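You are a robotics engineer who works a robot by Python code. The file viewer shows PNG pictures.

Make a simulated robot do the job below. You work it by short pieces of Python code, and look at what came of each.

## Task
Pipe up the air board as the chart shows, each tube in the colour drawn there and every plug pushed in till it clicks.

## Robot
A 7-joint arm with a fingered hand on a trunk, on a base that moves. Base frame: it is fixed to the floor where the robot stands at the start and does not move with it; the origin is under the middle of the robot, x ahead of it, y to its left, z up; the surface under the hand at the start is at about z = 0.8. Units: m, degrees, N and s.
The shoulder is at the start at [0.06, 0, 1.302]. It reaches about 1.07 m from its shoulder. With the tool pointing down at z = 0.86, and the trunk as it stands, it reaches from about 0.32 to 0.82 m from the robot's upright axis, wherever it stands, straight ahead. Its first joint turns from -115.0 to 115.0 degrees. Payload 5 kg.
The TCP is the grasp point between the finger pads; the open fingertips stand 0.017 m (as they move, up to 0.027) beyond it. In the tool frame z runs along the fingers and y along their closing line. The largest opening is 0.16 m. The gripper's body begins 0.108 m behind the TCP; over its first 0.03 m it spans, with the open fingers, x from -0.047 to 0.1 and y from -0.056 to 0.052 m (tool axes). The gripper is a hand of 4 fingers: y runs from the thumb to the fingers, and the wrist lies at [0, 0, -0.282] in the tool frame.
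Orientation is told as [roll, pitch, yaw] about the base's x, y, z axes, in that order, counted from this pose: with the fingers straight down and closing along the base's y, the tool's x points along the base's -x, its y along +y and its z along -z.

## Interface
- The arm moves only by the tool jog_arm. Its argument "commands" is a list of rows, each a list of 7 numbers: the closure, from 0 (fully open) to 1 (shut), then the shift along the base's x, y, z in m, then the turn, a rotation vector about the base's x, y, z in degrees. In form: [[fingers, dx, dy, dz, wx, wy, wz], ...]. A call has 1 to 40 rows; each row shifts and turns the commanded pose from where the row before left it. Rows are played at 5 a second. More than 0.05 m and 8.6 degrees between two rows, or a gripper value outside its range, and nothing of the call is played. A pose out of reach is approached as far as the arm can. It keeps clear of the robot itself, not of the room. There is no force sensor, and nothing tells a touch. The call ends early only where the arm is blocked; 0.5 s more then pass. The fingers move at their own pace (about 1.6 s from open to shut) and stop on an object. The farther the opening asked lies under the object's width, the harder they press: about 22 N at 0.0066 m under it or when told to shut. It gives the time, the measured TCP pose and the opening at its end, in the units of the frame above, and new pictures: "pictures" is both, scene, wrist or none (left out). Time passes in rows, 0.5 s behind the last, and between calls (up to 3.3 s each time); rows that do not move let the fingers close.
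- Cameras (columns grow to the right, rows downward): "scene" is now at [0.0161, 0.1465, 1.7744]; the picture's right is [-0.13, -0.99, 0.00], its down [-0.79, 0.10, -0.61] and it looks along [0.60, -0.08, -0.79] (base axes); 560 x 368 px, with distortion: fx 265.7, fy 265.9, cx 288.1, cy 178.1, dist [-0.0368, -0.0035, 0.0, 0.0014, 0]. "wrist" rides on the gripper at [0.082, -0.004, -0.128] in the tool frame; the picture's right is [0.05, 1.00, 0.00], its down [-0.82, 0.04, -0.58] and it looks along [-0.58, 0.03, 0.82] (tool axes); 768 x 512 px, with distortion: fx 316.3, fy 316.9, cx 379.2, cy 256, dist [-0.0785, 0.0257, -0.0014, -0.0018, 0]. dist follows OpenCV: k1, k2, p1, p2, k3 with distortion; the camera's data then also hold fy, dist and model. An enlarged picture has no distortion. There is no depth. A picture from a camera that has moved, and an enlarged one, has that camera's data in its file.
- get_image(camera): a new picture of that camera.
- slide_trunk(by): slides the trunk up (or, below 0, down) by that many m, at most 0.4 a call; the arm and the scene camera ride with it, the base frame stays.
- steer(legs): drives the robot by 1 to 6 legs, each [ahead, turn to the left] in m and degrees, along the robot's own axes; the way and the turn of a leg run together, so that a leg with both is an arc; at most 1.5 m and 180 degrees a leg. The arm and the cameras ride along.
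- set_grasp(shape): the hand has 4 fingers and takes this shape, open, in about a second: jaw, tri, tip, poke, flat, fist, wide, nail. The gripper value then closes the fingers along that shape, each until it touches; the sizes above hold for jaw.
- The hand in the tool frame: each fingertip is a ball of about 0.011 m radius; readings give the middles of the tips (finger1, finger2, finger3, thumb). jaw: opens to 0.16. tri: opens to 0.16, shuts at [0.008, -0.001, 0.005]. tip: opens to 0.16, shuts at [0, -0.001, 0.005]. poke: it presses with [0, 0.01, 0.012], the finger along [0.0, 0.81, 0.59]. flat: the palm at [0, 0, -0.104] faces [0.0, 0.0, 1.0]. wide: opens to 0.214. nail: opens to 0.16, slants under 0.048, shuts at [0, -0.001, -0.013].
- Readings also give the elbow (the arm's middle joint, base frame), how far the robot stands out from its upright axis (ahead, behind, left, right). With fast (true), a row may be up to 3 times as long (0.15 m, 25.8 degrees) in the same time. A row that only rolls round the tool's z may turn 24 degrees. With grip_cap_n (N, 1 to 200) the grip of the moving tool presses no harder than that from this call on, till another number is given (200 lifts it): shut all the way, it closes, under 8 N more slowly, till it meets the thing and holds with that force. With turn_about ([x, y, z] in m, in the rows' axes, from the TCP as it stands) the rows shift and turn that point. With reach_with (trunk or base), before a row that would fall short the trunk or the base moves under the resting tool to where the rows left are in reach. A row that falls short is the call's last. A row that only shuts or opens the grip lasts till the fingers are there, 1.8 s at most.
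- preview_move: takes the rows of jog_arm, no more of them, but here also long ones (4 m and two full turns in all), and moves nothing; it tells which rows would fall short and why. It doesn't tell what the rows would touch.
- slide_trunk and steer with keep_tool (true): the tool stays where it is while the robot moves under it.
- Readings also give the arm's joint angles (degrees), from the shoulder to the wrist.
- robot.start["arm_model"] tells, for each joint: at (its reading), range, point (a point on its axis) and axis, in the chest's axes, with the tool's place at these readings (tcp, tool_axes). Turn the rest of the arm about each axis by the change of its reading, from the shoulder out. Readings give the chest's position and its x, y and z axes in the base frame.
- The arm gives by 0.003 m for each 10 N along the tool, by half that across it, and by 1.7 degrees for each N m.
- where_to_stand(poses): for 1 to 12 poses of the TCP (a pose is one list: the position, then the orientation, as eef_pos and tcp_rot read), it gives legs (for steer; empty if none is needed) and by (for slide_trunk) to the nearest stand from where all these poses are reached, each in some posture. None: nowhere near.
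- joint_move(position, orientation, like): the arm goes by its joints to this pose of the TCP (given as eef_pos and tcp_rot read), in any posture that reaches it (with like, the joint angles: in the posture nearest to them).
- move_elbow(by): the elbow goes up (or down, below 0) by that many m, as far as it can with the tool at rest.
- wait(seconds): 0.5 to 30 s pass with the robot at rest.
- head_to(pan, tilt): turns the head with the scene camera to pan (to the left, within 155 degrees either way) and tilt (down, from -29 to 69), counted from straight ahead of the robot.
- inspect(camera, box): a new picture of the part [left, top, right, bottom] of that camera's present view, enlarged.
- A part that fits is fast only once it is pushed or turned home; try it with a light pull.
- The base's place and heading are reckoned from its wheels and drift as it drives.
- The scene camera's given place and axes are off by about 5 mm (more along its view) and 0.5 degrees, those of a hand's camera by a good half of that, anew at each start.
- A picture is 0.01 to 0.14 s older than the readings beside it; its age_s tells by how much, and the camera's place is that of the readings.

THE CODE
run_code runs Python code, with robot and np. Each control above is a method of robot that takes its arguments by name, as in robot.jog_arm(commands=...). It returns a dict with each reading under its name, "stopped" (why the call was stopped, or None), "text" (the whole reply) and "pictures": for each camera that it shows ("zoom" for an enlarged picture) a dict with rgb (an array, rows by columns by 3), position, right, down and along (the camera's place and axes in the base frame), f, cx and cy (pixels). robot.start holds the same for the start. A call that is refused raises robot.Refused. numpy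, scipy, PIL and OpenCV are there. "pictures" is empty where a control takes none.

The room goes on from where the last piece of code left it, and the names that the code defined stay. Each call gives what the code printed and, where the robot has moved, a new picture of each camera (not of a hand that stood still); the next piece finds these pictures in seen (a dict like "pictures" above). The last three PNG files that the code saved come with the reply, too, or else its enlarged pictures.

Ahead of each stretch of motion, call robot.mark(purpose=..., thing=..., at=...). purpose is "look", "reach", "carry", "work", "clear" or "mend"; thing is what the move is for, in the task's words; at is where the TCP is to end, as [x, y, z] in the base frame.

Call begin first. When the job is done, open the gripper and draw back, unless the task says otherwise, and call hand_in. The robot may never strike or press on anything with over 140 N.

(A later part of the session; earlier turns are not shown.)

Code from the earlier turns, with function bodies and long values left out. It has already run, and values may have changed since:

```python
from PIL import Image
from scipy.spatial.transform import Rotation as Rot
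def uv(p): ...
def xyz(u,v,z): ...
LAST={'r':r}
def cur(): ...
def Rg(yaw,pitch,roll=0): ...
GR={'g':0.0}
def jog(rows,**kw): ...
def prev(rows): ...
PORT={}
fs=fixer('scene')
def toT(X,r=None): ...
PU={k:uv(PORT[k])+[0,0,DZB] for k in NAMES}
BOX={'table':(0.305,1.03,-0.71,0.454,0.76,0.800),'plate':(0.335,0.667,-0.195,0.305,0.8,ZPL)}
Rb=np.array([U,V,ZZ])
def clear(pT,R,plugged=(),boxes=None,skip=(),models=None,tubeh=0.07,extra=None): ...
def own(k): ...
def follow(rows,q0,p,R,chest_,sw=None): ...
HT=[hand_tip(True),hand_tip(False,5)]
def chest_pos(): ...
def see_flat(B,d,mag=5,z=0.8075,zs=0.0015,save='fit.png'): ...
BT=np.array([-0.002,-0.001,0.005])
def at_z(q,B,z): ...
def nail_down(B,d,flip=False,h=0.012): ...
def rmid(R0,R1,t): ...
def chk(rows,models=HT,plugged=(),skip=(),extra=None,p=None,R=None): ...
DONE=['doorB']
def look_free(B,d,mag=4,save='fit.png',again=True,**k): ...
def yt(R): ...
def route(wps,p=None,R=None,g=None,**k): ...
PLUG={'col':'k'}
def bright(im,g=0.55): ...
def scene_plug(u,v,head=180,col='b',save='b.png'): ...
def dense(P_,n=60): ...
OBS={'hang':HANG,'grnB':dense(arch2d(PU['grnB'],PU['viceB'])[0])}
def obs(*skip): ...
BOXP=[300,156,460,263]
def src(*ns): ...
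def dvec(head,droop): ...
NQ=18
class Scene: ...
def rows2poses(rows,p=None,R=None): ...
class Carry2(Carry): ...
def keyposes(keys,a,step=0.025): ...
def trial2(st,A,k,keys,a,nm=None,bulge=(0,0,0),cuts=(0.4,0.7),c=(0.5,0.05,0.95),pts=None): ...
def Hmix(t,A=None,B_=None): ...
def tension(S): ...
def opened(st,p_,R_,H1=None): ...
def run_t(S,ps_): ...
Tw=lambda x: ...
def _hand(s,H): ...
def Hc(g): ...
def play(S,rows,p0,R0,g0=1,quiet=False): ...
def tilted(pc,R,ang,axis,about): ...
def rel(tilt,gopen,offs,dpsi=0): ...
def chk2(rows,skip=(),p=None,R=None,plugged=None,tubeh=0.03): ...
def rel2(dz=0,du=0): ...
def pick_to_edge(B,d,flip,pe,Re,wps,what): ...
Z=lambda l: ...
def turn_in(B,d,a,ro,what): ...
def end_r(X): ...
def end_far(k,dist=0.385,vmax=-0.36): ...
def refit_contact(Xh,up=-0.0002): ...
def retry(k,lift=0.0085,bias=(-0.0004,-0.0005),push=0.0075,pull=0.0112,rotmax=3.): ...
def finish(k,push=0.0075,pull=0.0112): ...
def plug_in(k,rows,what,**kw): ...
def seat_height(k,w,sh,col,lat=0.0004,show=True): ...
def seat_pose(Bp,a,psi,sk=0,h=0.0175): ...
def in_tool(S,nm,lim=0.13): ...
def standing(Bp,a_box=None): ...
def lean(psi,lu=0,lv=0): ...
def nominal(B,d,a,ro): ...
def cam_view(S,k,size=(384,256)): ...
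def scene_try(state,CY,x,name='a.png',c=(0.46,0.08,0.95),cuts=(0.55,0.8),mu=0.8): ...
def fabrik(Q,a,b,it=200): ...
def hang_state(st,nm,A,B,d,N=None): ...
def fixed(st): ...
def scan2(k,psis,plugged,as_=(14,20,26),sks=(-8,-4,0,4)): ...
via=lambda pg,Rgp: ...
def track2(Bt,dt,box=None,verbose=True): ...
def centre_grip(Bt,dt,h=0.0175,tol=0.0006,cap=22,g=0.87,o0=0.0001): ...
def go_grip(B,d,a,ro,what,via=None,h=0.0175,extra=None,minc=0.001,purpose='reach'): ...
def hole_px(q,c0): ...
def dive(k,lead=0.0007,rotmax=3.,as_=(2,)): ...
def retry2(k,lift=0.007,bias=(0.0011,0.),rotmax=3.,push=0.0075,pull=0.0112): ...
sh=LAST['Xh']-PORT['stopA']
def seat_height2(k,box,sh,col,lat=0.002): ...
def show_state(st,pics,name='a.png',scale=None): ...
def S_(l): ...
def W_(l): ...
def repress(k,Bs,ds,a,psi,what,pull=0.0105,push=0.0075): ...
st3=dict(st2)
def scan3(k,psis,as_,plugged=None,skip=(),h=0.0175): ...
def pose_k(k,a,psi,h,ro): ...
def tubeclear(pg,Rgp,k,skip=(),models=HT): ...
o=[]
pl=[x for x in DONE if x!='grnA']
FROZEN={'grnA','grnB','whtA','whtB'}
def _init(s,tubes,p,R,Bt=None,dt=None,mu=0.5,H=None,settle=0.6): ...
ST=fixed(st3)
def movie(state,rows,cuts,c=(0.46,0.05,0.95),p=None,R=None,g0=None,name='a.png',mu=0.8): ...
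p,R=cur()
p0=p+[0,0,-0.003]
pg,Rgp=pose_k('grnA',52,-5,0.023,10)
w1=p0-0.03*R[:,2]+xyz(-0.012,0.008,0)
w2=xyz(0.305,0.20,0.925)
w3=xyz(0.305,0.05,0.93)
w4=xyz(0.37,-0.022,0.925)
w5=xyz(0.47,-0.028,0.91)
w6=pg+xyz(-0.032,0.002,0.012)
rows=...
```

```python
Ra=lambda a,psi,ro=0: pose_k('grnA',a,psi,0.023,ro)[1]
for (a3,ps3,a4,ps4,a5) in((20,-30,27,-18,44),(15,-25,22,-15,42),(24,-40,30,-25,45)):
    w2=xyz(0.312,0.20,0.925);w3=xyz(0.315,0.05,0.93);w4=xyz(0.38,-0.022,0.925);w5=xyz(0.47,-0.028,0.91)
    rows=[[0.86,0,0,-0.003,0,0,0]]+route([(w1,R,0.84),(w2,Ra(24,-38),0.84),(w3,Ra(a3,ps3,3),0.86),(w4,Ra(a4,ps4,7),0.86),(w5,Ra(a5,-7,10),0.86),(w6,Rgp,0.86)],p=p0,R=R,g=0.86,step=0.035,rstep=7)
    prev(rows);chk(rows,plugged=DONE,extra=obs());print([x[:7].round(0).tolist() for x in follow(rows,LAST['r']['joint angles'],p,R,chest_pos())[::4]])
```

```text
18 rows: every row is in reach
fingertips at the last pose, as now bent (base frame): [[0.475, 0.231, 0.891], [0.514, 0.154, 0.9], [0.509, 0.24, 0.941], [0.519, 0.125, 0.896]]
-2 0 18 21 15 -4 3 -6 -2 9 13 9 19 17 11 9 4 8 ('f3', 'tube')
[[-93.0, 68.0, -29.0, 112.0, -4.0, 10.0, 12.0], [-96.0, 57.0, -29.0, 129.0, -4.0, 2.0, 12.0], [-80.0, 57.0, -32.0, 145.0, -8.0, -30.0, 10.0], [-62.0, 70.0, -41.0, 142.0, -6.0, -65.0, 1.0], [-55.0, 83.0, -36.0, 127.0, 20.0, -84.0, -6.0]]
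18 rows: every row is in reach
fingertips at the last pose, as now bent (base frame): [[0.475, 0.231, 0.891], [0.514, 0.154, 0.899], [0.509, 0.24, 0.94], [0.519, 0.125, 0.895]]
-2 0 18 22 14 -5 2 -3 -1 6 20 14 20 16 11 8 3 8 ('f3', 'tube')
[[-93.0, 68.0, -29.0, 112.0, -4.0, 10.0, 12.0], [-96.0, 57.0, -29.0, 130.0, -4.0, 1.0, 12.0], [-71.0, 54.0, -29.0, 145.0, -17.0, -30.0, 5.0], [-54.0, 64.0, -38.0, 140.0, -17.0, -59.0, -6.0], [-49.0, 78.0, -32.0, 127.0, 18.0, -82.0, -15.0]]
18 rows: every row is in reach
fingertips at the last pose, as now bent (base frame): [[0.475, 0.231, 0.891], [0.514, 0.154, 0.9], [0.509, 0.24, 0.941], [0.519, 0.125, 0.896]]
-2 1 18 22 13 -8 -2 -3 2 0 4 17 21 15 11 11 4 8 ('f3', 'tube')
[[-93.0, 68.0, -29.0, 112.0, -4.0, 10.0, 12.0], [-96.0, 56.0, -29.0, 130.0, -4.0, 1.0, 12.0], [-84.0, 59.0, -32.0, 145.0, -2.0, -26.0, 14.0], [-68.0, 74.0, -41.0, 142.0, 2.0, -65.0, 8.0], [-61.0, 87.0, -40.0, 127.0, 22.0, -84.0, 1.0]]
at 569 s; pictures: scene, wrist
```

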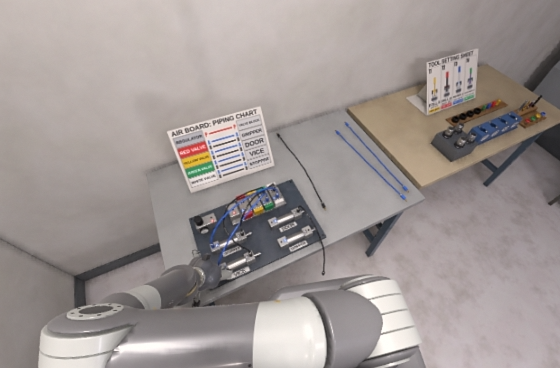

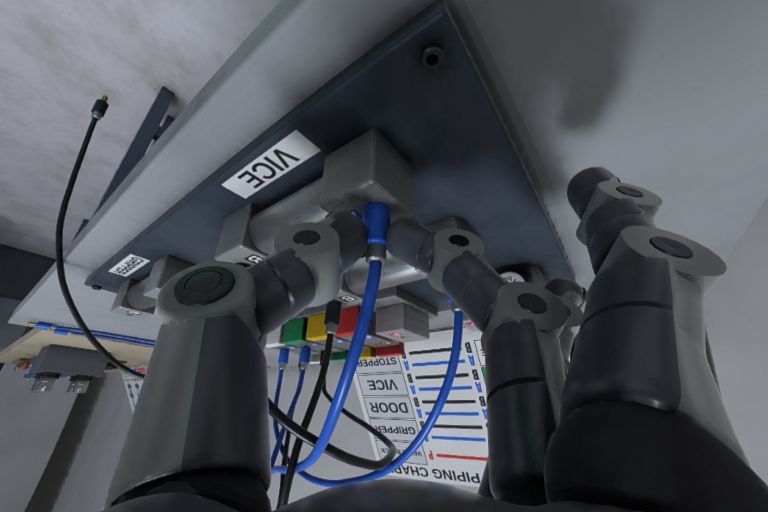

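```python
for (u2,u3,a3,ps3,a4,ps4,a5) in((0.295,0.30,14,-18,24,-14,43),(0.29,0.295,12,-20,22,-15,42)):
    w2=xyz(u2,0.21,0.925);w3=xyz(u3,0.045,0.93);w4=xyz(0.38,-0.026,0.925);w5=xyz(0.47,-0.029,0.91)
    rows=[[0.86,0,0,-0.003,0,0,0]]+route([(w1,R,0.84),(w2,Ra(22,-28),0.84),(w3,Ra(a3,ps3,3),0.86),(w4,Ra(a4,ps4,7),0.86),(w5,Ra(a5,-7,10),0.86),(w6,Rgp,0.86)],p=p0,R=R,g=0.86,step=0.035,rstep=7)
    prev(rows);chk(rows,plugged=DONE,extra=obs());print([x[:7].round(0).tolist() for x in follow(rows,LAST['r']['joint angles'],p,R,chest_pos())[::4]])
```

```text
19 rows: would fall short: row 9, 10 (row 9: joint 4 at its end (1 is at the shoulder); short by 0.009 m and 1.0 degrees; another posture of the arm reaches the last pose; with reach_with the robot looks for a place from which the rows are in reach)
fingertips at the last pose, as now bent (base frame): [[0.475, 0.231, 0.891], [0.514, 0.154, 0.899], [0.509, 0.24, 0.94], [0.519, 0.125, 0.895]]
-2 0 21 33 32 16 19 24 27 18 13 28 17 20 18 11 9 3 8 ('thumb', 'plug viceA')
[[-93.0, 68.0, -29.0, 112.0, -4.0, 10.0, 12.0], [-98.0, 56.0, -28.0, 132.0, -6.0, -3.0, 10.0], [-77.0, 55.0, -31.0, 147.0, -17.0, -34.0, 5.0], [-58.0, 64.0, -39.0, 143.0, -19.0, -57.0, -3.0], [-51.0, 77.0, -34.0, 131.0, 13.0, -81.0, -12.0]]
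19 rows: would fall short: row 9, 10 (row 9: joint 4 at its end (1 is at the shoulder); short by 0.011 m and 1.0 degrees; another posture of the arm reaches the last pose; with reach_with the robot looks for a place from which the rows are in reach)
fingertips at the last pose, as now bent (base frame): [[0.475, 0.231, 0.891], [0.514, 0.154, 0.899], [0.509, 0.24, 0.941], [0.519, 0.125, 0.895]]
-2 0 22 36 34 19 23 26 30 17 14 30 17 22 17 11 9 3 8 ('thumb', 'plug viceA')
[[-93.0, 68.0, -29.0, 112.0, -4.0, 10.0, 12.0], [-99.0, 56.0, -28.0, 132.0, -5.0, -3.0, 10.0], [-75.0, 54.0, -29.0, 147.0, -18.0, -32.0, 5.0], [-56.0, 61.0, -38.0, 142.0, -23.0, -53.0, -3.0], [-50.0, 75.0, -33.0, 132.0, 11.0, -80.0, -13.0]]
at 569 s; pictures: scene, wrist
```

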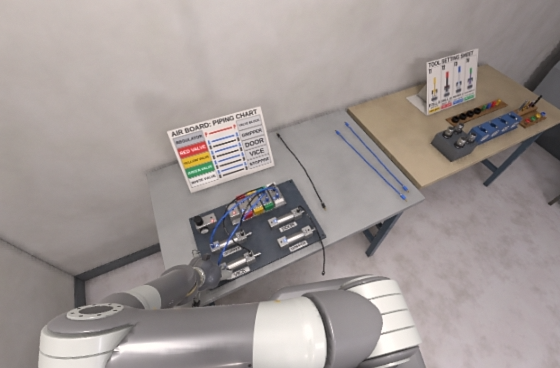

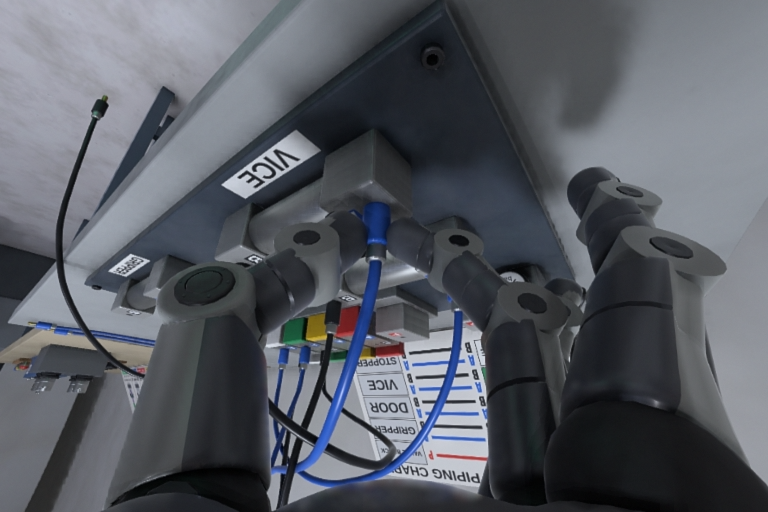

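```python
w2=xyz(0.297,0.21,0.92);w3=xyz(0.305,0.045,0.92);w4=xyz(0.385,-0.026,0.918);w5=xyz(0.47,-0.029,0.908)
rows=[[0.86,0,0,-0.003,0,0,0]]+route([(w1,R,0.84),(w2,Ra(20,-28),0.84),(w3,Ra(11,-18,3),0.86),(w4,Ra(23,-14,7),0.86),(w5,Ra(43,-7,10),0.86),(w6,Rgp,0.86)],p=p0,R=R,g=0.86,step=0.035,rstep=7)
t=prev(rows);c=chk(rows[2:],plugged=DONE,extra=obs(),p=p+np.array(rows)[:2,1:4].sum(0),R=R)
if 'every row' in t and c>0.002:
    robot.mark(purpose='mend',thing='go to the loosened green A plug',at=list(map(float,w6)))
    r=jog(rows,grip_cap_n=22);print(uv(w6))
    PLUG['col']='blue';Bs,ds,s_=standing(PORT['grnA']+sh+[0,0,0.0015])
```

```text
19 rows: every row is in reach
fingertips at the last pose, as now bent (base frame): [[0.475, 0.231, 0.891], [0.514, 0.154, 0.9], [0.51, 0.24, 0.941], [0.519, 0.125, 0.896]]
21 33 29 10 15 16 24 8 4 23 10 20 20 14 10 4 8 ('f3', 'tube')
t 573.1 stop None uvz [ 0.5307 -0.0272  0.8997] rot [15.8, -51.2, 1.0] open 0.0246 q [-47.5, 79.6, -30.5, 123.9, 20.5, -83.3, -16.9] chest [-0.0759, -0.0003, 1.3638]
[ 0.5323 -0.0256  0.8975]
score 89 B [ 0.5694 -0.0287  0.8609] change [ 1.7 -0.8 -1.6] d [-0.0062 -0.018  -0.9998]
a 52.5 skew -10.9 h 37.0 offset [-20.    2.9  27.1]
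at 573 s; pictures: scene, wrist, fit.png
```

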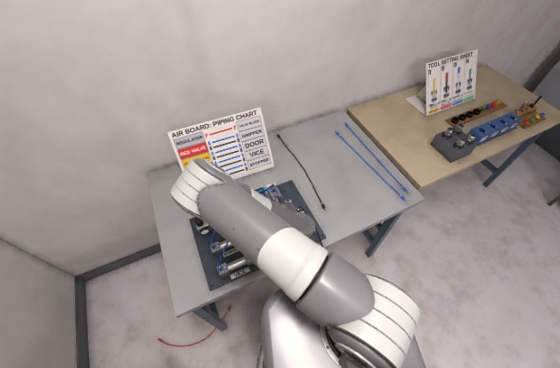

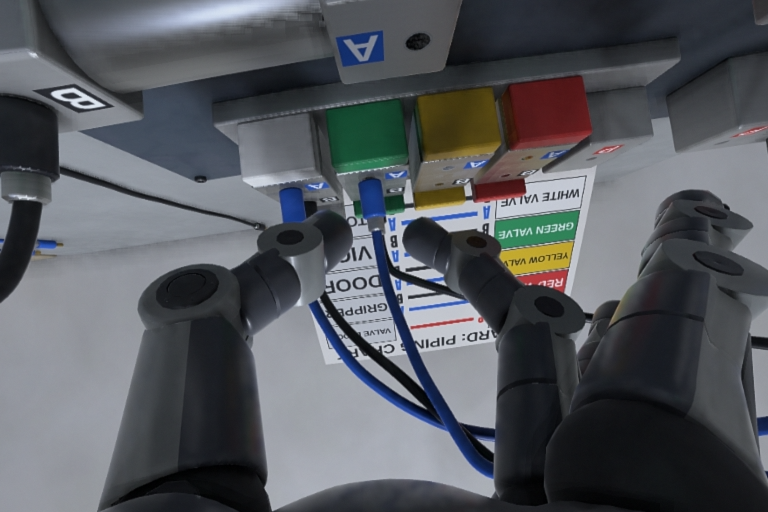

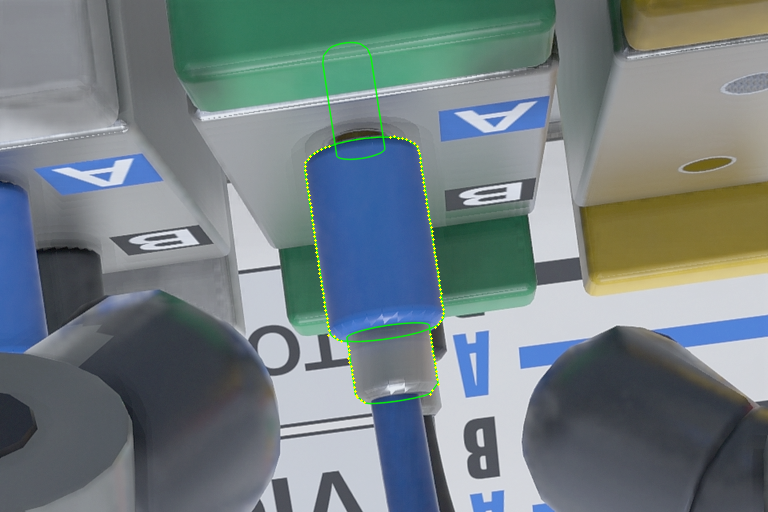

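```python
for a,psi,ro in((49,-8,11),(50,-6,11),(48,-10,11),(50,-8,12)):
    pg,Rgp=pose_k('grnA',a,psi,0.0195,ro);print(a,psi,ro,clear(uv(pg)-[0,0,0.002],Rgp,pl,skip=own('grnA'),models=HT,tubeh=0.032),clear(uv(pg)+[0,0,0.002],Rgp,pl,skip=own('grnA'),models=[Hc(0.86)],tubeh=0.032),tubeclear(pg,Rgp,'grnA'))
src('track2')
```

```text
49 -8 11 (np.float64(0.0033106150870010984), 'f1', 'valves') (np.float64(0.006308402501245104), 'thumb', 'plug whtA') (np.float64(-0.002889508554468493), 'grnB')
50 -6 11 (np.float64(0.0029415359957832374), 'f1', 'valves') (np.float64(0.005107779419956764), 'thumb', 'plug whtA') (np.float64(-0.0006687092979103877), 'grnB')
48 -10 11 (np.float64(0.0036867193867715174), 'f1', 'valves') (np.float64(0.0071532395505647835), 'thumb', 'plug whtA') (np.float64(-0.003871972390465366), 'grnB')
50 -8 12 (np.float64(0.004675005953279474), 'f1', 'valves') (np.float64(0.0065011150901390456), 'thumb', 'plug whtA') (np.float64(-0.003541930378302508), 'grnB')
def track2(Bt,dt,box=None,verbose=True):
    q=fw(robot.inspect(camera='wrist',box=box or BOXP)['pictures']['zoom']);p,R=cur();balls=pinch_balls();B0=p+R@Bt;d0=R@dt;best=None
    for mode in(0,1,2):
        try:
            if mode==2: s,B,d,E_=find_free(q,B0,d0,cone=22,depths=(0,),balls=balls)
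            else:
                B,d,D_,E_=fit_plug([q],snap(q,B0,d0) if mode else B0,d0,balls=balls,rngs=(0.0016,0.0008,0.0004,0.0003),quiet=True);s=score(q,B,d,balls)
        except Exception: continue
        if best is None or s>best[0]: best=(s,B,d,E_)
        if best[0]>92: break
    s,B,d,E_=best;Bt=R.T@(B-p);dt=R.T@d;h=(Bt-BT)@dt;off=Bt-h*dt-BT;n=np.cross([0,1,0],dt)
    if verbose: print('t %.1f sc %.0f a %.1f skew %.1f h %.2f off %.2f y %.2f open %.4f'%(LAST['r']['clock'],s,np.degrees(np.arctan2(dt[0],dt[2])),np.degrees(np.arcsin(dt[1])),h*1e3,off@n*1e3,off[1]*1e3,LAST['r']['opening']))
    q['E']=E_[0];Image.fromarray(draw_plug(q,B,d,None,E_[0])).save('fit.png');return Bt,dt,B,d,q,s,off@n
at 573 s; pictures: none, as the robot has not moved
```

```python
pg,Rgp=pose_k('grnA',50,-7,0.0195,11);pg=pg+Bs-PORT['grnA'];p,R=cur()
robot.mark(purpose='mend',thing='grip the loosened green A plug',at=list(map(float,pg)))
rows=route([(pg,Rgp,0.86)],step=0.014,rstep=5)+[[0.86,0,0,0,0,0,0]];r=jog(rows,grip_cap_n=12)
Bt,dt,B,d,q,s,off=track2(toT(Bs),cur()[1].T@ds);print(uv(B),uv(cur()[0]),uv(pg))
p,R=cur();n=np.cross([0,1,0],dt);pn=B-0.0195*d-R@(BT+[0,0.0005,0]+0.0001*n);print('corr',((pn-p)*1e3).round(1))
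```

```text
t 574.2 stop None uvz [ 0.5653 -0.0266  0.8825] rot [16.5, -48.9, -1.9] open 0.0246 q [-47.8, 80.4, -31.6, 117.6, 15.8, -73.7, -15.8] chest [-0.0766, 0.0013, 1.3623]
t 574.2 sc 97 a 50.5 skew -11.7 h 19.54 off 0.63 y 0.13 open 0.0246
[ 0.5695 -0.028   0.8611] [ 0.5653 -0.0266  0.8825] [ 0.5644 -0.028   0.8821]
corr [-0.5 -0.5 -0.1]
at 574 s; pictures: scene, wrist, fit.png
```

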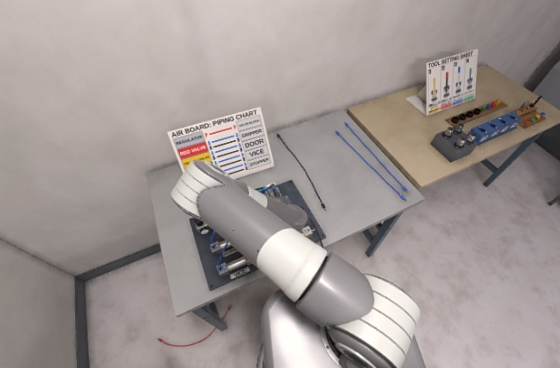

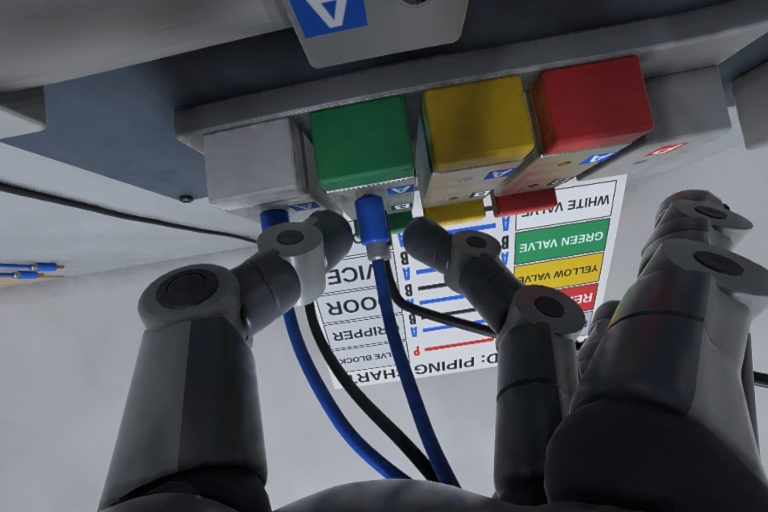

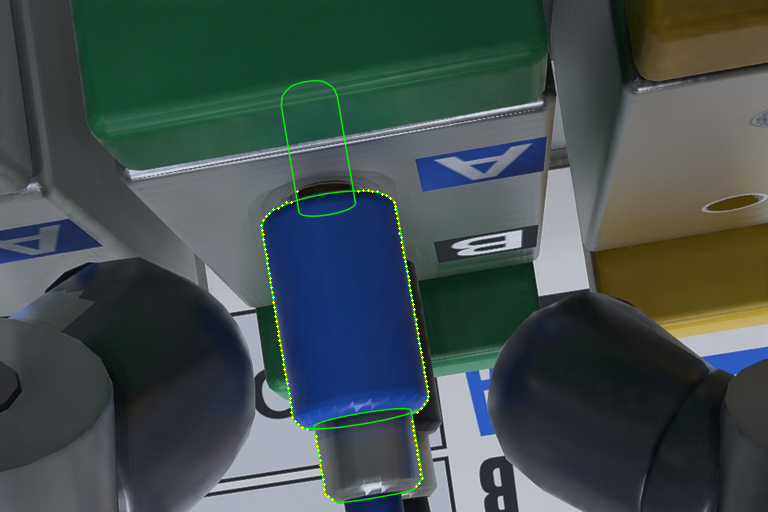

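```python
def zp(box=None): return robot.inspect(camera='wrist',box=box or BOXP)['pictures']['zoom']['rgb']
robot.mark(purpose='work',thing='push the green A plug into its port till it clicks, and try it with a light pull',at=list(map(float,p-[0,0,0.002])))
ims=[]
r=jog([[1,0,0,0,0,0,0]],grip_cap_n=22);ims.append(zp())
r=jog([[1,0,0,-0.0033,0,0,0]]*3,grip_cap_n=22);ims.append(zp())
Image.fromarray(np.hstack([bright(i,0.7)[100:460,200:500] for i in ims])).resize((1200,720)).save('a.png')
```

```text
t 575.7 stop None uvz [ 0.5653 -0.0269  0.8823] rot [16.6, -49.0, -1.8] open 0.0107 q [-47.8, 80.4, -31.7, 117.6, 15.8, -73.6, -15.9] chest [-0.0765, 0.0013, 1.3623]
t 576.5 stop None uvz [ 0.5647 -0.0257  0.88  ] rot [16.5, -49.3, -1.9] open 0.0114 q [-47.7, 81.1, -31.4, 117.0, 16.8, -73.9, -16.2] chest [-0.0763, 0.0012, 1.3601]
at 577 s; pictures: scene, wrist, a.png
```

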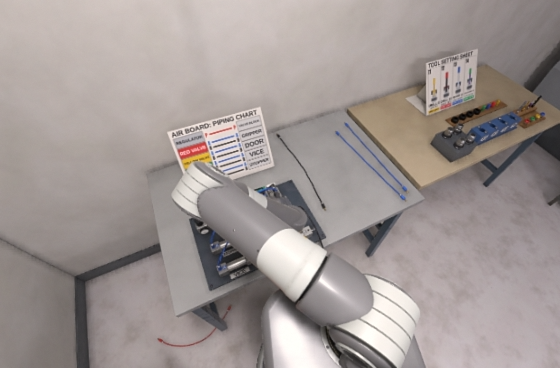

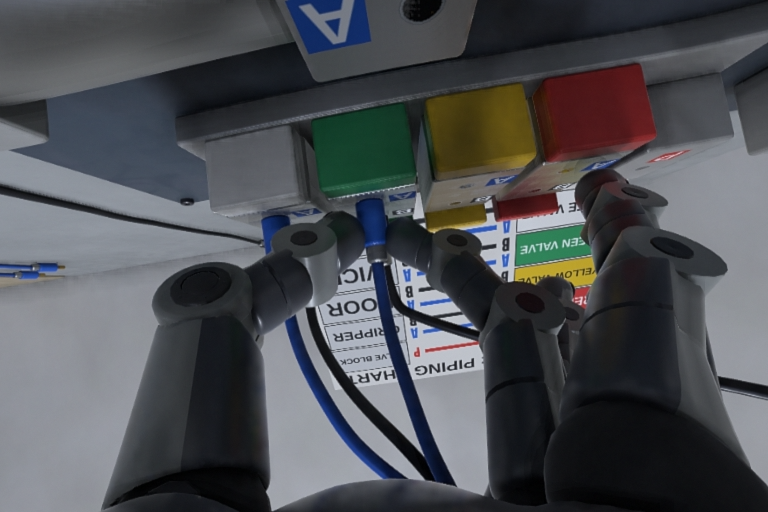

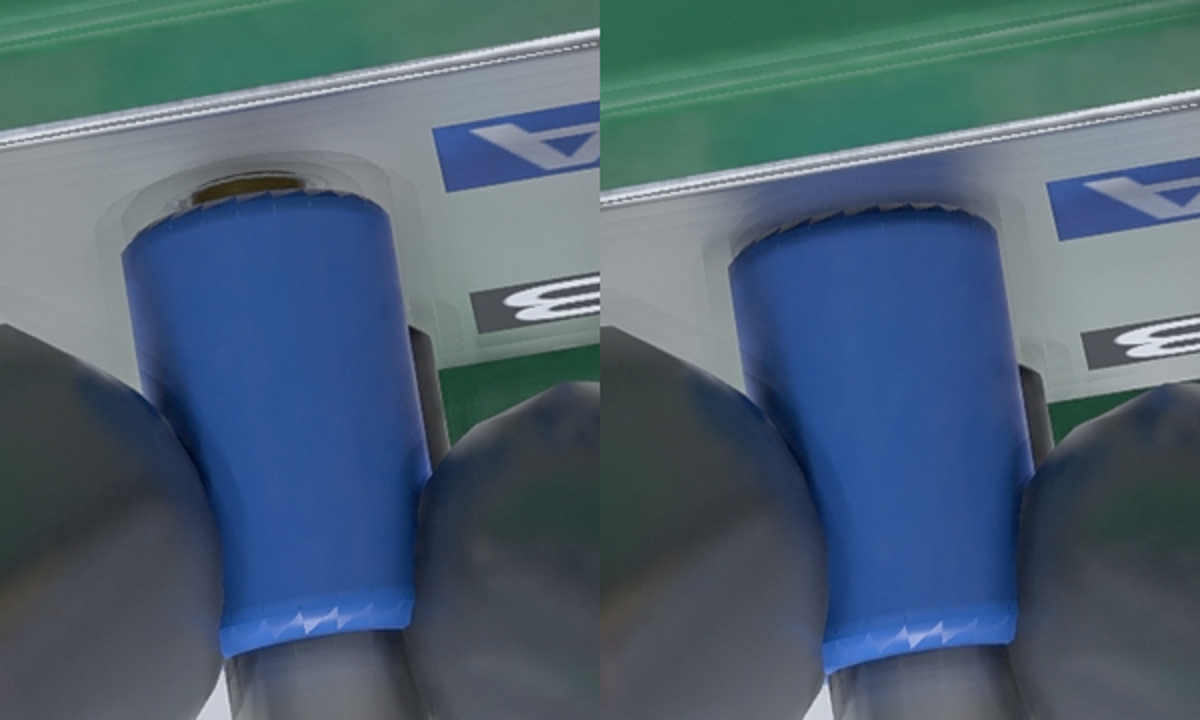

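```python
r=jog([[1,0,0,0.0035,0,0,0]]*3,grip_cap_n=22);ims.append(zp())
Image.fromarray(np.hstack([bright(i,0.7)[100:460,200:500] for i in ims])).resize((1350,540)).save('a.png')
```

```text
t 577.4 stop None uvz [ 0.5645 -0.026   0.8815] rot [16.4, -48.8, -1.8] open 0.011 q [-47.8, 80.4, -31.5, 117.6, 15.9, -73.4, -16.1] chest [-0.0752, 0.0006, 1.3619]
at 577 s; pictures: scene, wrist, a.png
```

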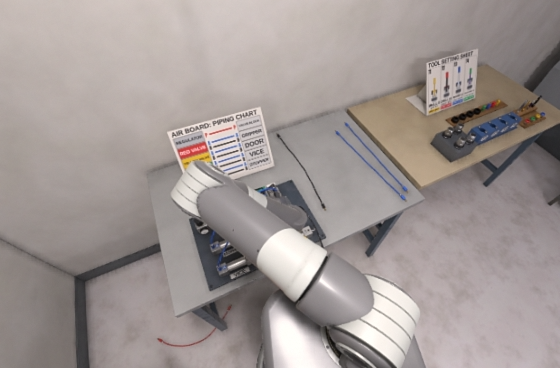

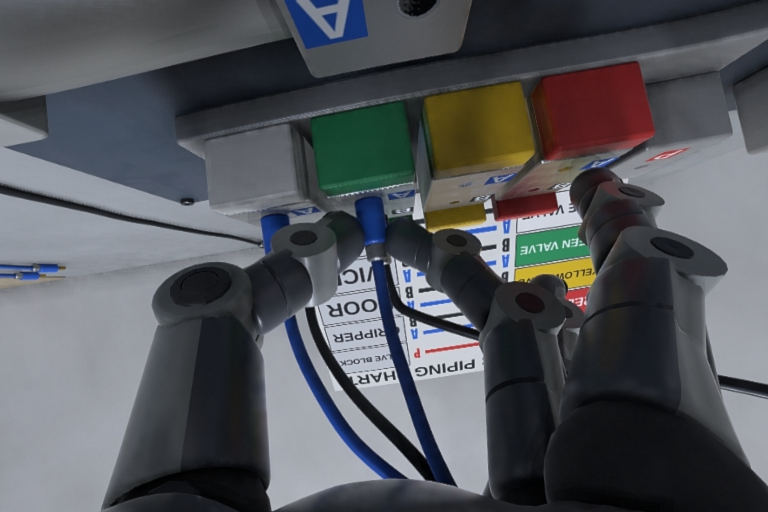

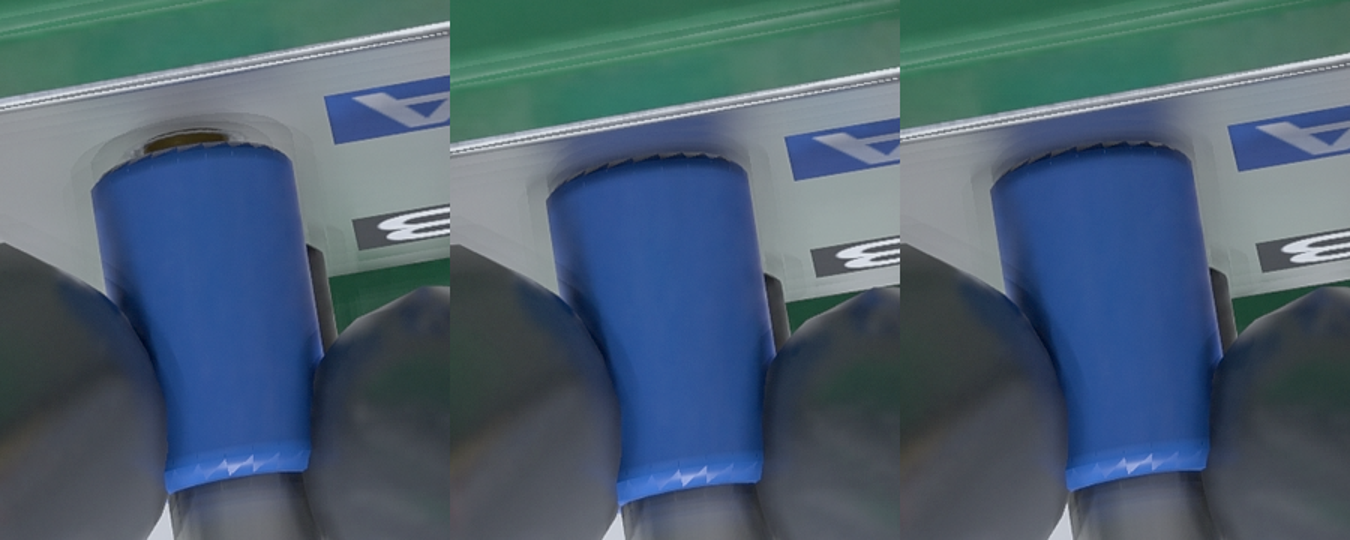

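```python
OBS.pop('hang',None);OBS['hang']=dense(ST['doorB'][2],80)[4:]
print('yelA');scan3('yelA',list(range(-175,-60,12))+[-20,-5,10,40,55,70,150,165],(16,24,32),plugged=DONE+['doorA'])
print('yelB');scan3('yelB',list(range(-184,-60,12))+[150,165],(16,24,32),plugged=DONE+['doorA','yelA'])
```

```text
yelA
-175  | -10.5 f1    plug whtB  -10 grnB | -10.5 f1    plug whtB  -10 whtB | -10.5 f1    plug whtB   -9 grnB
-163  | -10.2 f1    bcap       -10 grnB |  -9.3 f1    bcap       -12 grnB | -10.5 f1    bcap        -8 grnB
-151  |  -6.8 f1    bcap       -10 grnB |  -8.0 f1    bcap       -11 grnB |  -9.7 f1    bcap        -3 grnB
-139  |  -7.8 f3    plug whtB   -5 grnB |  -5.5 f3    plug whtB   -8 grnB |  -3.4 f3    plug whtB  -13 grnB
-127  |   2.6 f3    bcap        -1 grnB |   6.3 f3    bcap         2 grnB |   9.6 f3    bcap        -7 grnB
-115  |   4.0 f3    bcap        -7 whtA |   7.5 f3    bcap         1 grnB |  11.0 f3    bcap        -4 grnB
-103  |  11.7 f3    bcap       -12 whtA |  14.3 f3    bcap        -7 whtA |  12.9 f1    bcap       -16 grnB
 -91  |  12.5 f1    bcap       -16 whtA |   9.4 f1    bcap       -15 whtA |   6.1 f1    bcap       -13 whtA
 -79  |   4.3 f1    bcap       -25 whtA |   2.5 f1    bcap       -22 whtA |  -1.3 f1    bcap       -25 whtA
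 -67  |  -4.5 f1    bcap       -28 whtA |  -8.7 f1    bcap       -25 whtA |  -8.9 f1    bcap       -29 whtA
 -20  |  -1.9 f1    Pblk       -27 whtA |  -6.1 f1    Pblk       -42 whtB | -10.1 f1    Pblk       -36 grnA
  -5  |   1.8 thumb plug grnA  -22 whtB |   2.3 thumb plug grnA  -29 whtB |  -0.3 f1    Pblk       -26 grnA
  10  |  -0.7 thumb plug grnA  -26 grnA |  -1.5 thumb plug grnA  -23 whtA |  -1.9 thumb plug grnA  -24 whtB
  40  |   6.5 thumb plug grnA  -19 whtA |   3.1 thumb plug grnA  -20 whtB |  -0.1 thumb plug grnA  -16 grnA
  55  |   7.5 thumb plug grnB  -18 whtA |   6.5 thumb plug grnB  -14 whtA |   6.1 thumb plug grnB  -13 whtB
  70  |   4.6 f1    plug door  -17 whtA |   0.1 f1    plug door  -14 whtA |  -1.6 f1    plug door  -14 grnB
 150  |  -4.4 f1    plug whtA  -12 whtB |  -9.8 f1    plug whtA  -12 grnA | -10.5 f1    plug whtA  -11 whtB
 165  |  -9.4 f1    plug whtA  -11 whtB | -10.5 f1    plug whtA  -11 whtB | -10.5 f1    plug whtA  -11 whtB
yelB
-184  | -13.9 f1    bcap        -8 whtB | -13.0 f1    bcap        -3 whtB | -14.0 f1    bcap        -2 whtB
-172  |  -4.5 f3    plug whtB   -4 whtB |  -4.4 f3    plug whtB   -6 whtB |  -6.2 f3    plug whtB   -6 whtB
-160  |  -7.0 f3    plug whtB    0 whtB |  -4.7 f3    plug whtB    5 whtB |  -3.0 f3    plug whtB    9 whtB
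-148  |  -1.6 f2    bcap         2 grnB |  -1.5 f2    bcap        10 grnB |  -1.4 f2    bcap        19 grnB
-136  |  -4.5 f2    bcap        -9 grnB |  -4.5 f2    bcap         1 grnB |  -4.4 f2    bcap        10 grnB
-124  |  -6.4 f2    bcap       -12 grnB |  -6.5 f2    bcap        -7 grnB |  -6.5 f2    bcap         2 grnB
-112  |  -7.2 f2    bcap        -3 grnB |  -7.4 f2    bcap       -11 grnB |  -7.5 f2    bcap        -8 grnB
-100  |  -7.3 f2    bcap         4 grnB |  -7.5 f2    bcap        -5 grnB |  -7.6 f2    bcap       -13 grnB
 -88  |  -8.1 thumb plug yelA   11 grnB |  -7.5 f2    bcap         1 grnB |  -7.6 f2    bcap       -10 grnB
 -76  |  -9.7 thumb plug yelA    6 grnB | -10.9 thumb plug yelA    3 grnB | -10.9 thumb plug yelA  -13 grnB
 -64  |  -6.3 f2    bcap        -4 grnB |  -7.9 thumb plug yelA  -12 grnB |  -9.7 thumb plug yelA   -9 grnB
 150  |  -4.4 f1    plug whtB   -7 whtB |  -9.7 f1    plug whtB  -10 whtB | -10.5 f1    plug whtB  -12 whtA
 165  |  -9.5 f1    plug whtB  -13 whtB | -10.5 f1    plug whtB   -9 whtB | -10.5 f1    plug whtB   -8 whtB
at 577 s; pictures: none, as the robot has not moved
```

```python
z=fs(robot.inspect(camera='scene',box=[270,105,440,217])['pictures']['zoom']);Image.fromarray(z['rgb']).resize((1120,736)).save('a.png')
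B3,d3=scene_plug(0.347,-0.613,185,'b',save='b.png');B4,d4=scene_plug(0.38,-0.655,180,'b',save='c.png')
```

```text
B [ 0.3366 -0.6138  0.8073] yaw 29.3
B [ 0.3705 -0.654   0.8073] yaw 22.0
at 577 s; pictures: a.png, b.png, c.png
```

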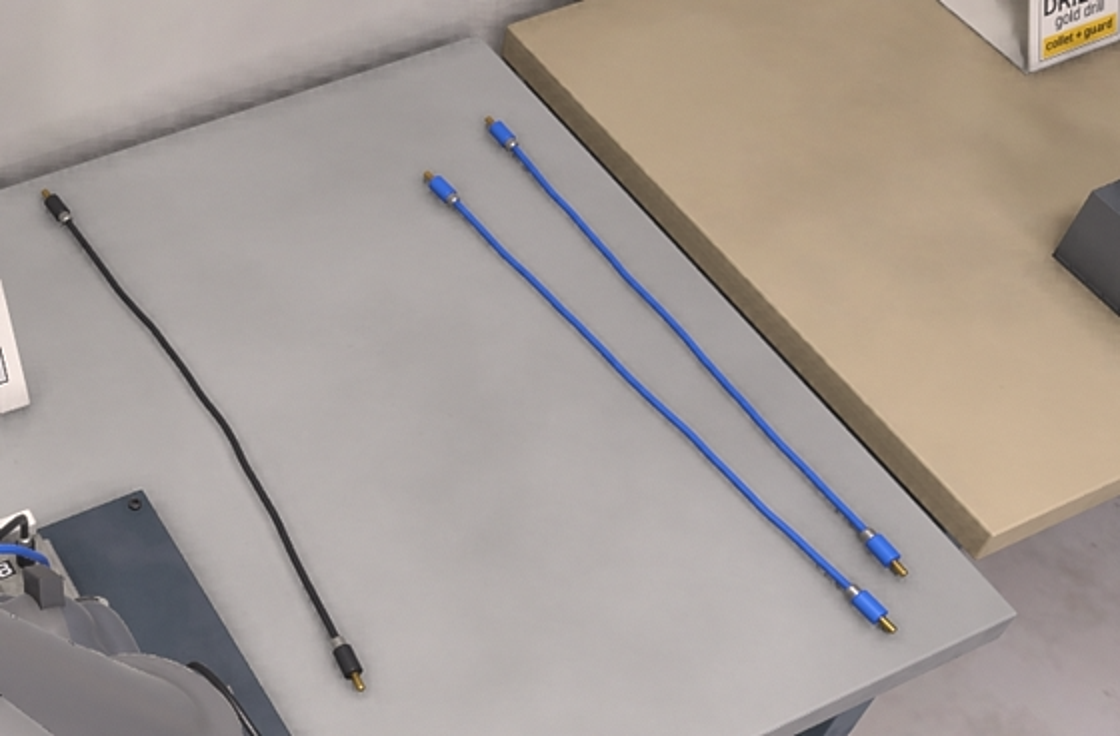

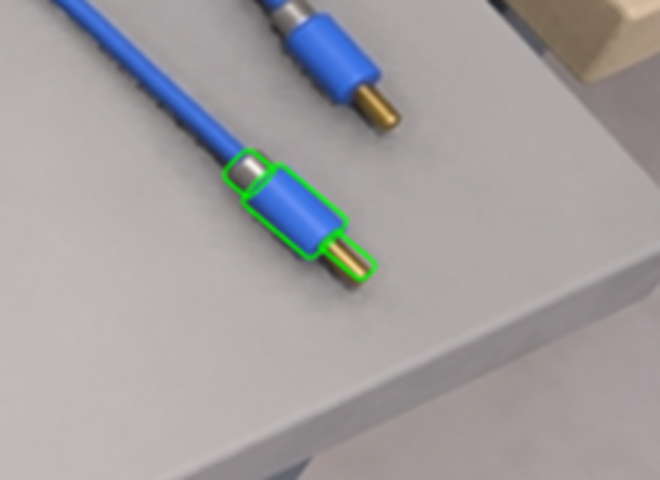

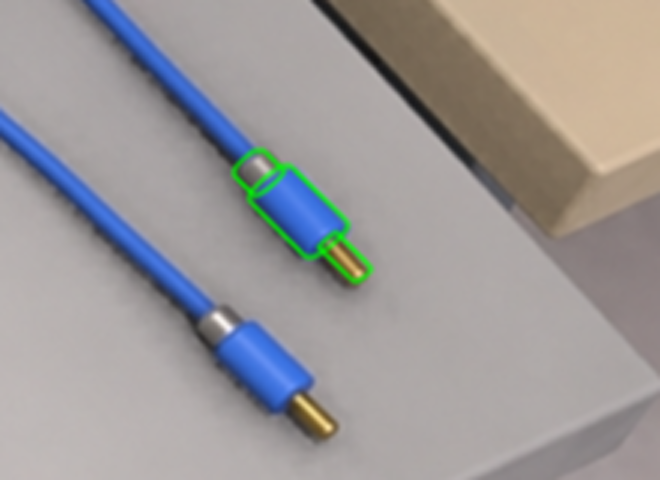

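```python
p,R=cur();p0=p+[0,0,-0.001];pn,Rn=nail_down(B3,d3);print(uv(pn),yt(Rn))
hov=pn+[0,0,0.06+0.16]
wps=[(p0+xyz(-0.035,0,0.008),R,0.86),(xyz(0.47,-0.03,0.908),Ra(43,-7,10),0.86),(xyz(0.40,-0.045,0.96),Ra(22,-8,5),0.8),(xyz(0.375,-0.17,1.03),Ra(6,0,0),0.7),(hov,Rn,0.6)]
rows=[[0.86,0,0,-0.001,0,0,0]]+route(wps,p=p0,R=R,g=0.86,step=0.042,rstep=7.5)
prev(rows);chk(rows,plugged=[k for k in DONE if k!='grnA'],extra=obs());print([x[:7].round(0).tolist() for x in follow(rows,LAST['r']['joint angles'],p,R,chest_pos())[::4]])
prev(rows+[[0.6,0,0,-0.225,0,0,0]])
S=movie(ST,rows[:12],(4,8))
```

```text
[ 0.3452 -0.6108  0.7972] (array([ 0., -0.]), np.float64(29.251816605244098))
22 rows: every row is in reach
fingertips at the last pose, as now bent (base frame): [[0.444, -0.406, 1.016], [0.511, -0.464, 1.015], [0.497, -0.377, 1.015], [0.526, -0.491, 1.017]]
-1 7 9 14 9 14 18 38 67 93 102 98 103 120 142 167 196 209 207 205 202 201 ('f3', 'tube')
[[-48.0, 81.0, -31.0, 117.0, 16.0, -73.0, -16.0], [-51.0, 69.0, -36.0, 138.0, -1.0, -73.0, -13.0], [-50.0, 52.0, -54.0, 135.0, -71.0, -48.0, 8.0], [-31.0, 58.0, -60.0, 121.0, -87.0, -60.0, 6.0], [-9.0, 66.0, -60.0, 99.0, -92.0, -69.0, 4.0], [13.0, 76.0, -58.0, 66.0, -95.0, -80.0, 14.0]]
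23 rows: every row is in reach
fingertips at the last pose, as now bent (base frame): [[0.444, -0.406, 0.791], [0.511, -0.464, 0.79], [0.497, -0.377, 0.79], [0.526, -0.491, 0.792]]
 tension 0.0 0.0 0.0 0.0
 tension 0.0 0.0 0.0 0.0
 tension 0.0 0.0 0.0 0.0
at 577 s; pictures: scene, wrist, a.png
```

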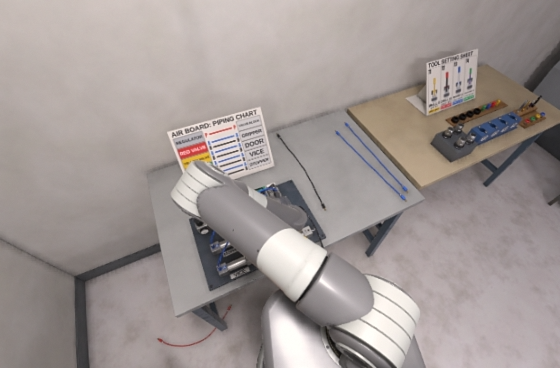

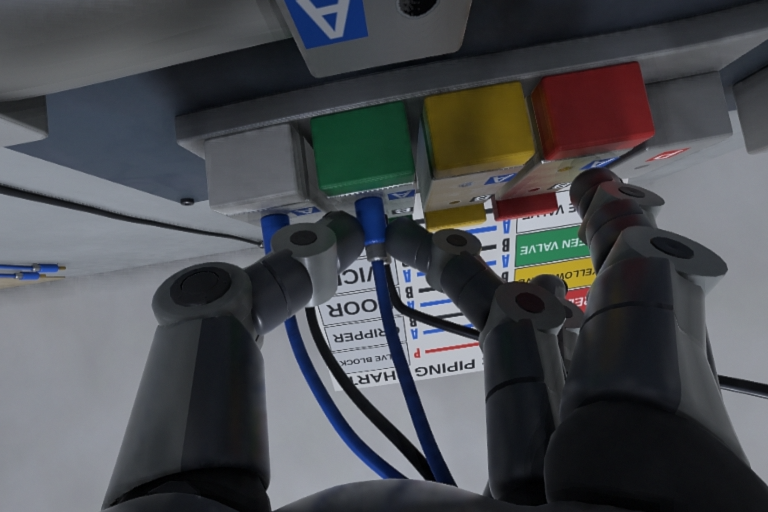

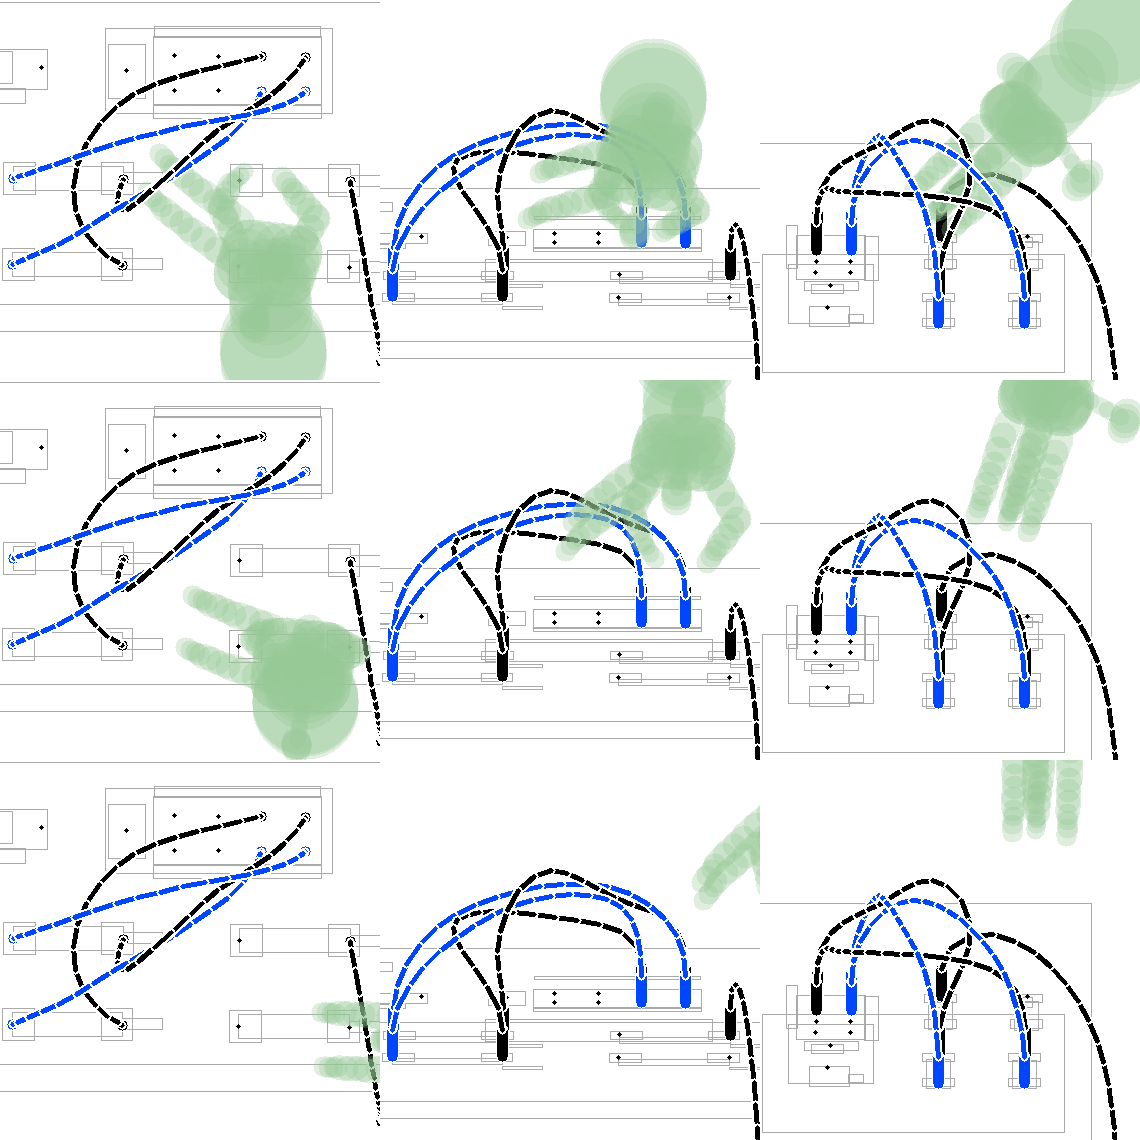

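```python
hov=pn+[0,0,0.06]
wps=[(p0+xyz(-0.035,0,0.008),R,0.86),(xyz(0.47,-0.03,0.908),Ra(43,-7,10),0.86),(xyz(0.40,-0.045,0.96),Ra(22,-8,5),0.8),(xyz(0.375,-0.17,1.0),Ra(6,0,0),0.7),(xyz(0.35,-0.45,0.94),rmid(Ra(6,0,0),Rn,0.8),0.6),(hov,Rn,0.6)]
rows=[[0.86,0,0,-0.001,0,0,0]]+route(wps,p=p0,R=R,g=0.86,step=0.042,rstep=7.5)
t=prev(rows);c=chk(rows,plugged=[k for k in DONE if k!='grnA'],extra=obs());Q=follow(rows+[[1,0,0,-0.03,0,0,0]]*2,LAST['r']['joint angles'],p,R,chest_pos());print(Q[-3:].round(1))
if 'every row' in t and Q[-1][3]>25:
    robot.mark(purpose='clear',thing='let go of the green A plug and draw back from under the tubes',at=list(map(float,xyz(0.40,-0.045,0.96))))
    robot.mark(purpose='reach',thing='blue tube for yellow A - door A',at=list(map(float,pn)))
    r=jog(rows,grip_cap_n=22);PLUG['col']='b';B,d,yaw,q=see_flat(B3,d3);B=at_z(q,B,0.8073);print(uv(B))
```

```text
22 rows: every row is in reach
fingertips at the last pose, as now bent (base frame): [[0.445, -0.406, 0.856], [0.511, -0.464, 0.855], [0.497, -0.377, 0.855], [0.526, -0.491, 0.857]]
-1 7 9 13 8 12 20 44 61 69 71 63 72 88 110 137 125 111 93 73 52 41 ('f3', 'tube')
[[ 21.3  94.9 -56.5  46.7 -90.2 -73.8  16.9   1. ]
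 [ 23.2  98.5 -56.5  41.8 -90.4 -72.6  18.6   1. ]
 [ 25.8 102.5 -56.9  35.2 -91.  -71.8  21.3   1. ]]
t 582.2 stop None uvz [ 0.3457 -0.6095  0.8609] rot [0.4, 0.0, 28.9] open 0.0628 q [21.1, 95.2, -58.4, 46.3, -88.0, -75.8, 18.1] chest [-0.0758, 0.001, 1.36]
score 149 B [ 0.335  -0.6098  0.8086] d [-0.9962 -0.0864 -0.008 ] yaw 23.0
[ 0.3355 -0.6097  0.8073]
at 582 s; pictures: scene, wrist, fit.png
```

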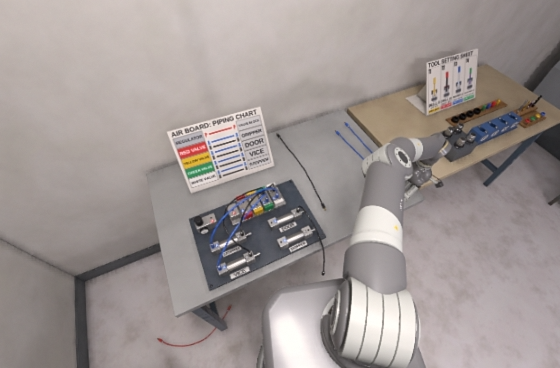

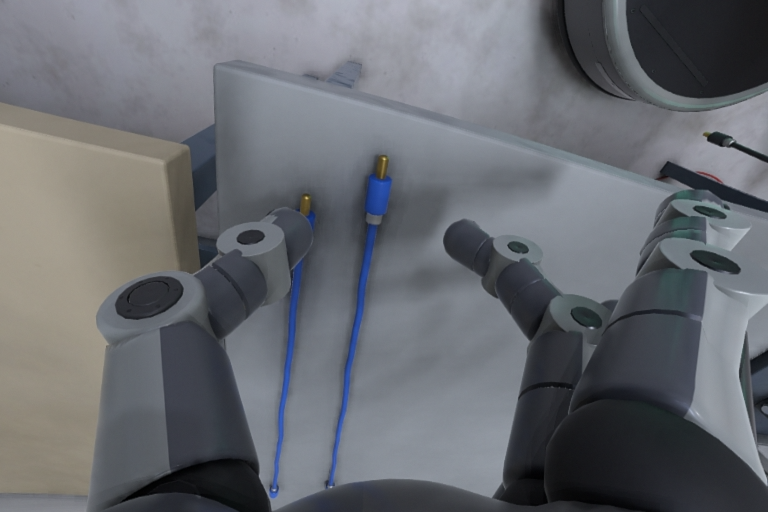

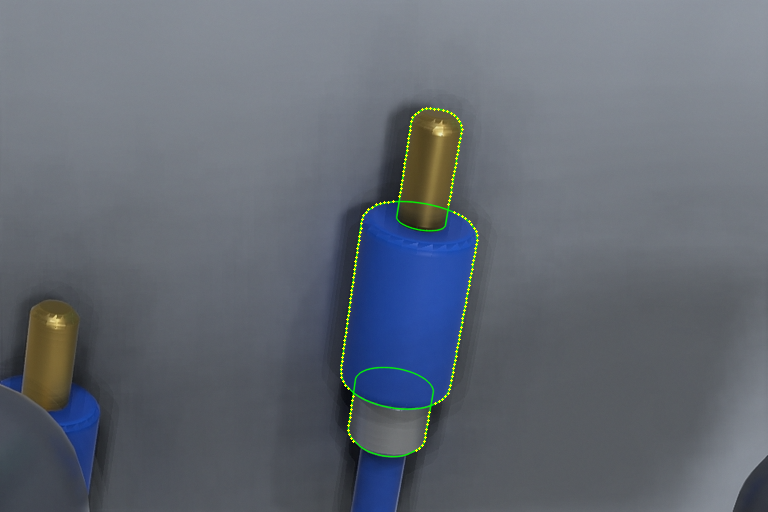

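```python
zs=fs(robot.inspect(camera='scene',box=[180,170,320,262])['pictures']['zoom']);show_state(ST,[zs],'b.png')
Re=Rg(15,0);pe=xyz(0.217,-0.50,0.794)
ok=pick_to_edge(B,d,False,pe,Re,[(xyz(0.30,-0.565,0.824),Rg(19,0),1)],'blue tube for yellow A - door A');print(ok)
if ok:
    res=look_free(xyz(0.215,-0.50,0.765),dvec(-3,35))
```

```text
8 rows: every row is in reach
fingertips at the last pose, as now bent (base frame): [[0.438, -0.369, 0.81], [0.479, -0.391, 0.788], [0.493, -0.347, 0.81], [0.549, -0.554, 0.79]]
t 585.0 stop None uvz [ 0.3434 -0.6092  0.8156] rot [-0.1, 0.3, 23.2] open 0.0517 q [22.9, 100.0, -58.4, 41.2, -88.2, -72.8, 24.8] chest [-0.0758, 0.0009, 1.36]
score 138 B [ 0.3346 -0.6114  0.8081] d [-0.9963 -0.0863 -0.0026] yaw 23.0
change [ 0.0503 -1.8102  0.    ]
t 587.6 stop None uvz [ 0.3443 -0.6078  0.7976] rot [-0.3, -0.1, 22.8] open 0.011 q [24.5, 102.2, -58.4, 37.5, -88.3, -71.9, 26.4] chest [-0.0762, 0.0013, 1.36]
[[0.0001, 0.0138, -0.0119], [0.0004, -0.0196, -0.0144]]
t 588.9 stop None uvz [ 0.3438 -0.6075  0.8204] rot [-0.1, -0.1, 22.7] open 0.0094 q [22.6, 99.2, -58.1, 42.4, -87.9, -72.7, 24.4] chest [-0.0758, 0.0008, 1.3599]
7 rows: every row is in reach
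fingertips at the last pose, as now bent (base frame): [[0.305, -0.316, 0.795], [0.358, -0.396, 0.807], [0.364, -0.305, 0.793], [0.366, -0.427, 0.809]]
8 10 10 8 16 34 41 ('f3', 'table')
t 591.2 stop None uvz [ 0.2176 -0.5003  0.795 ] rot [0.1, 0.1, 15.4] open 0.0093 q [9.6, 92.9, -52.8, 85.9, -73.0, -61.7, -5.3] chest [-0.0763, 0.0005, 1.3594]
True
score 147 B [ 0.2188 -0.4932  0.759 ] yaw 7.8 droop 33.0
at 593 s; pictures: scene, wrist, b.png, fit.png
```

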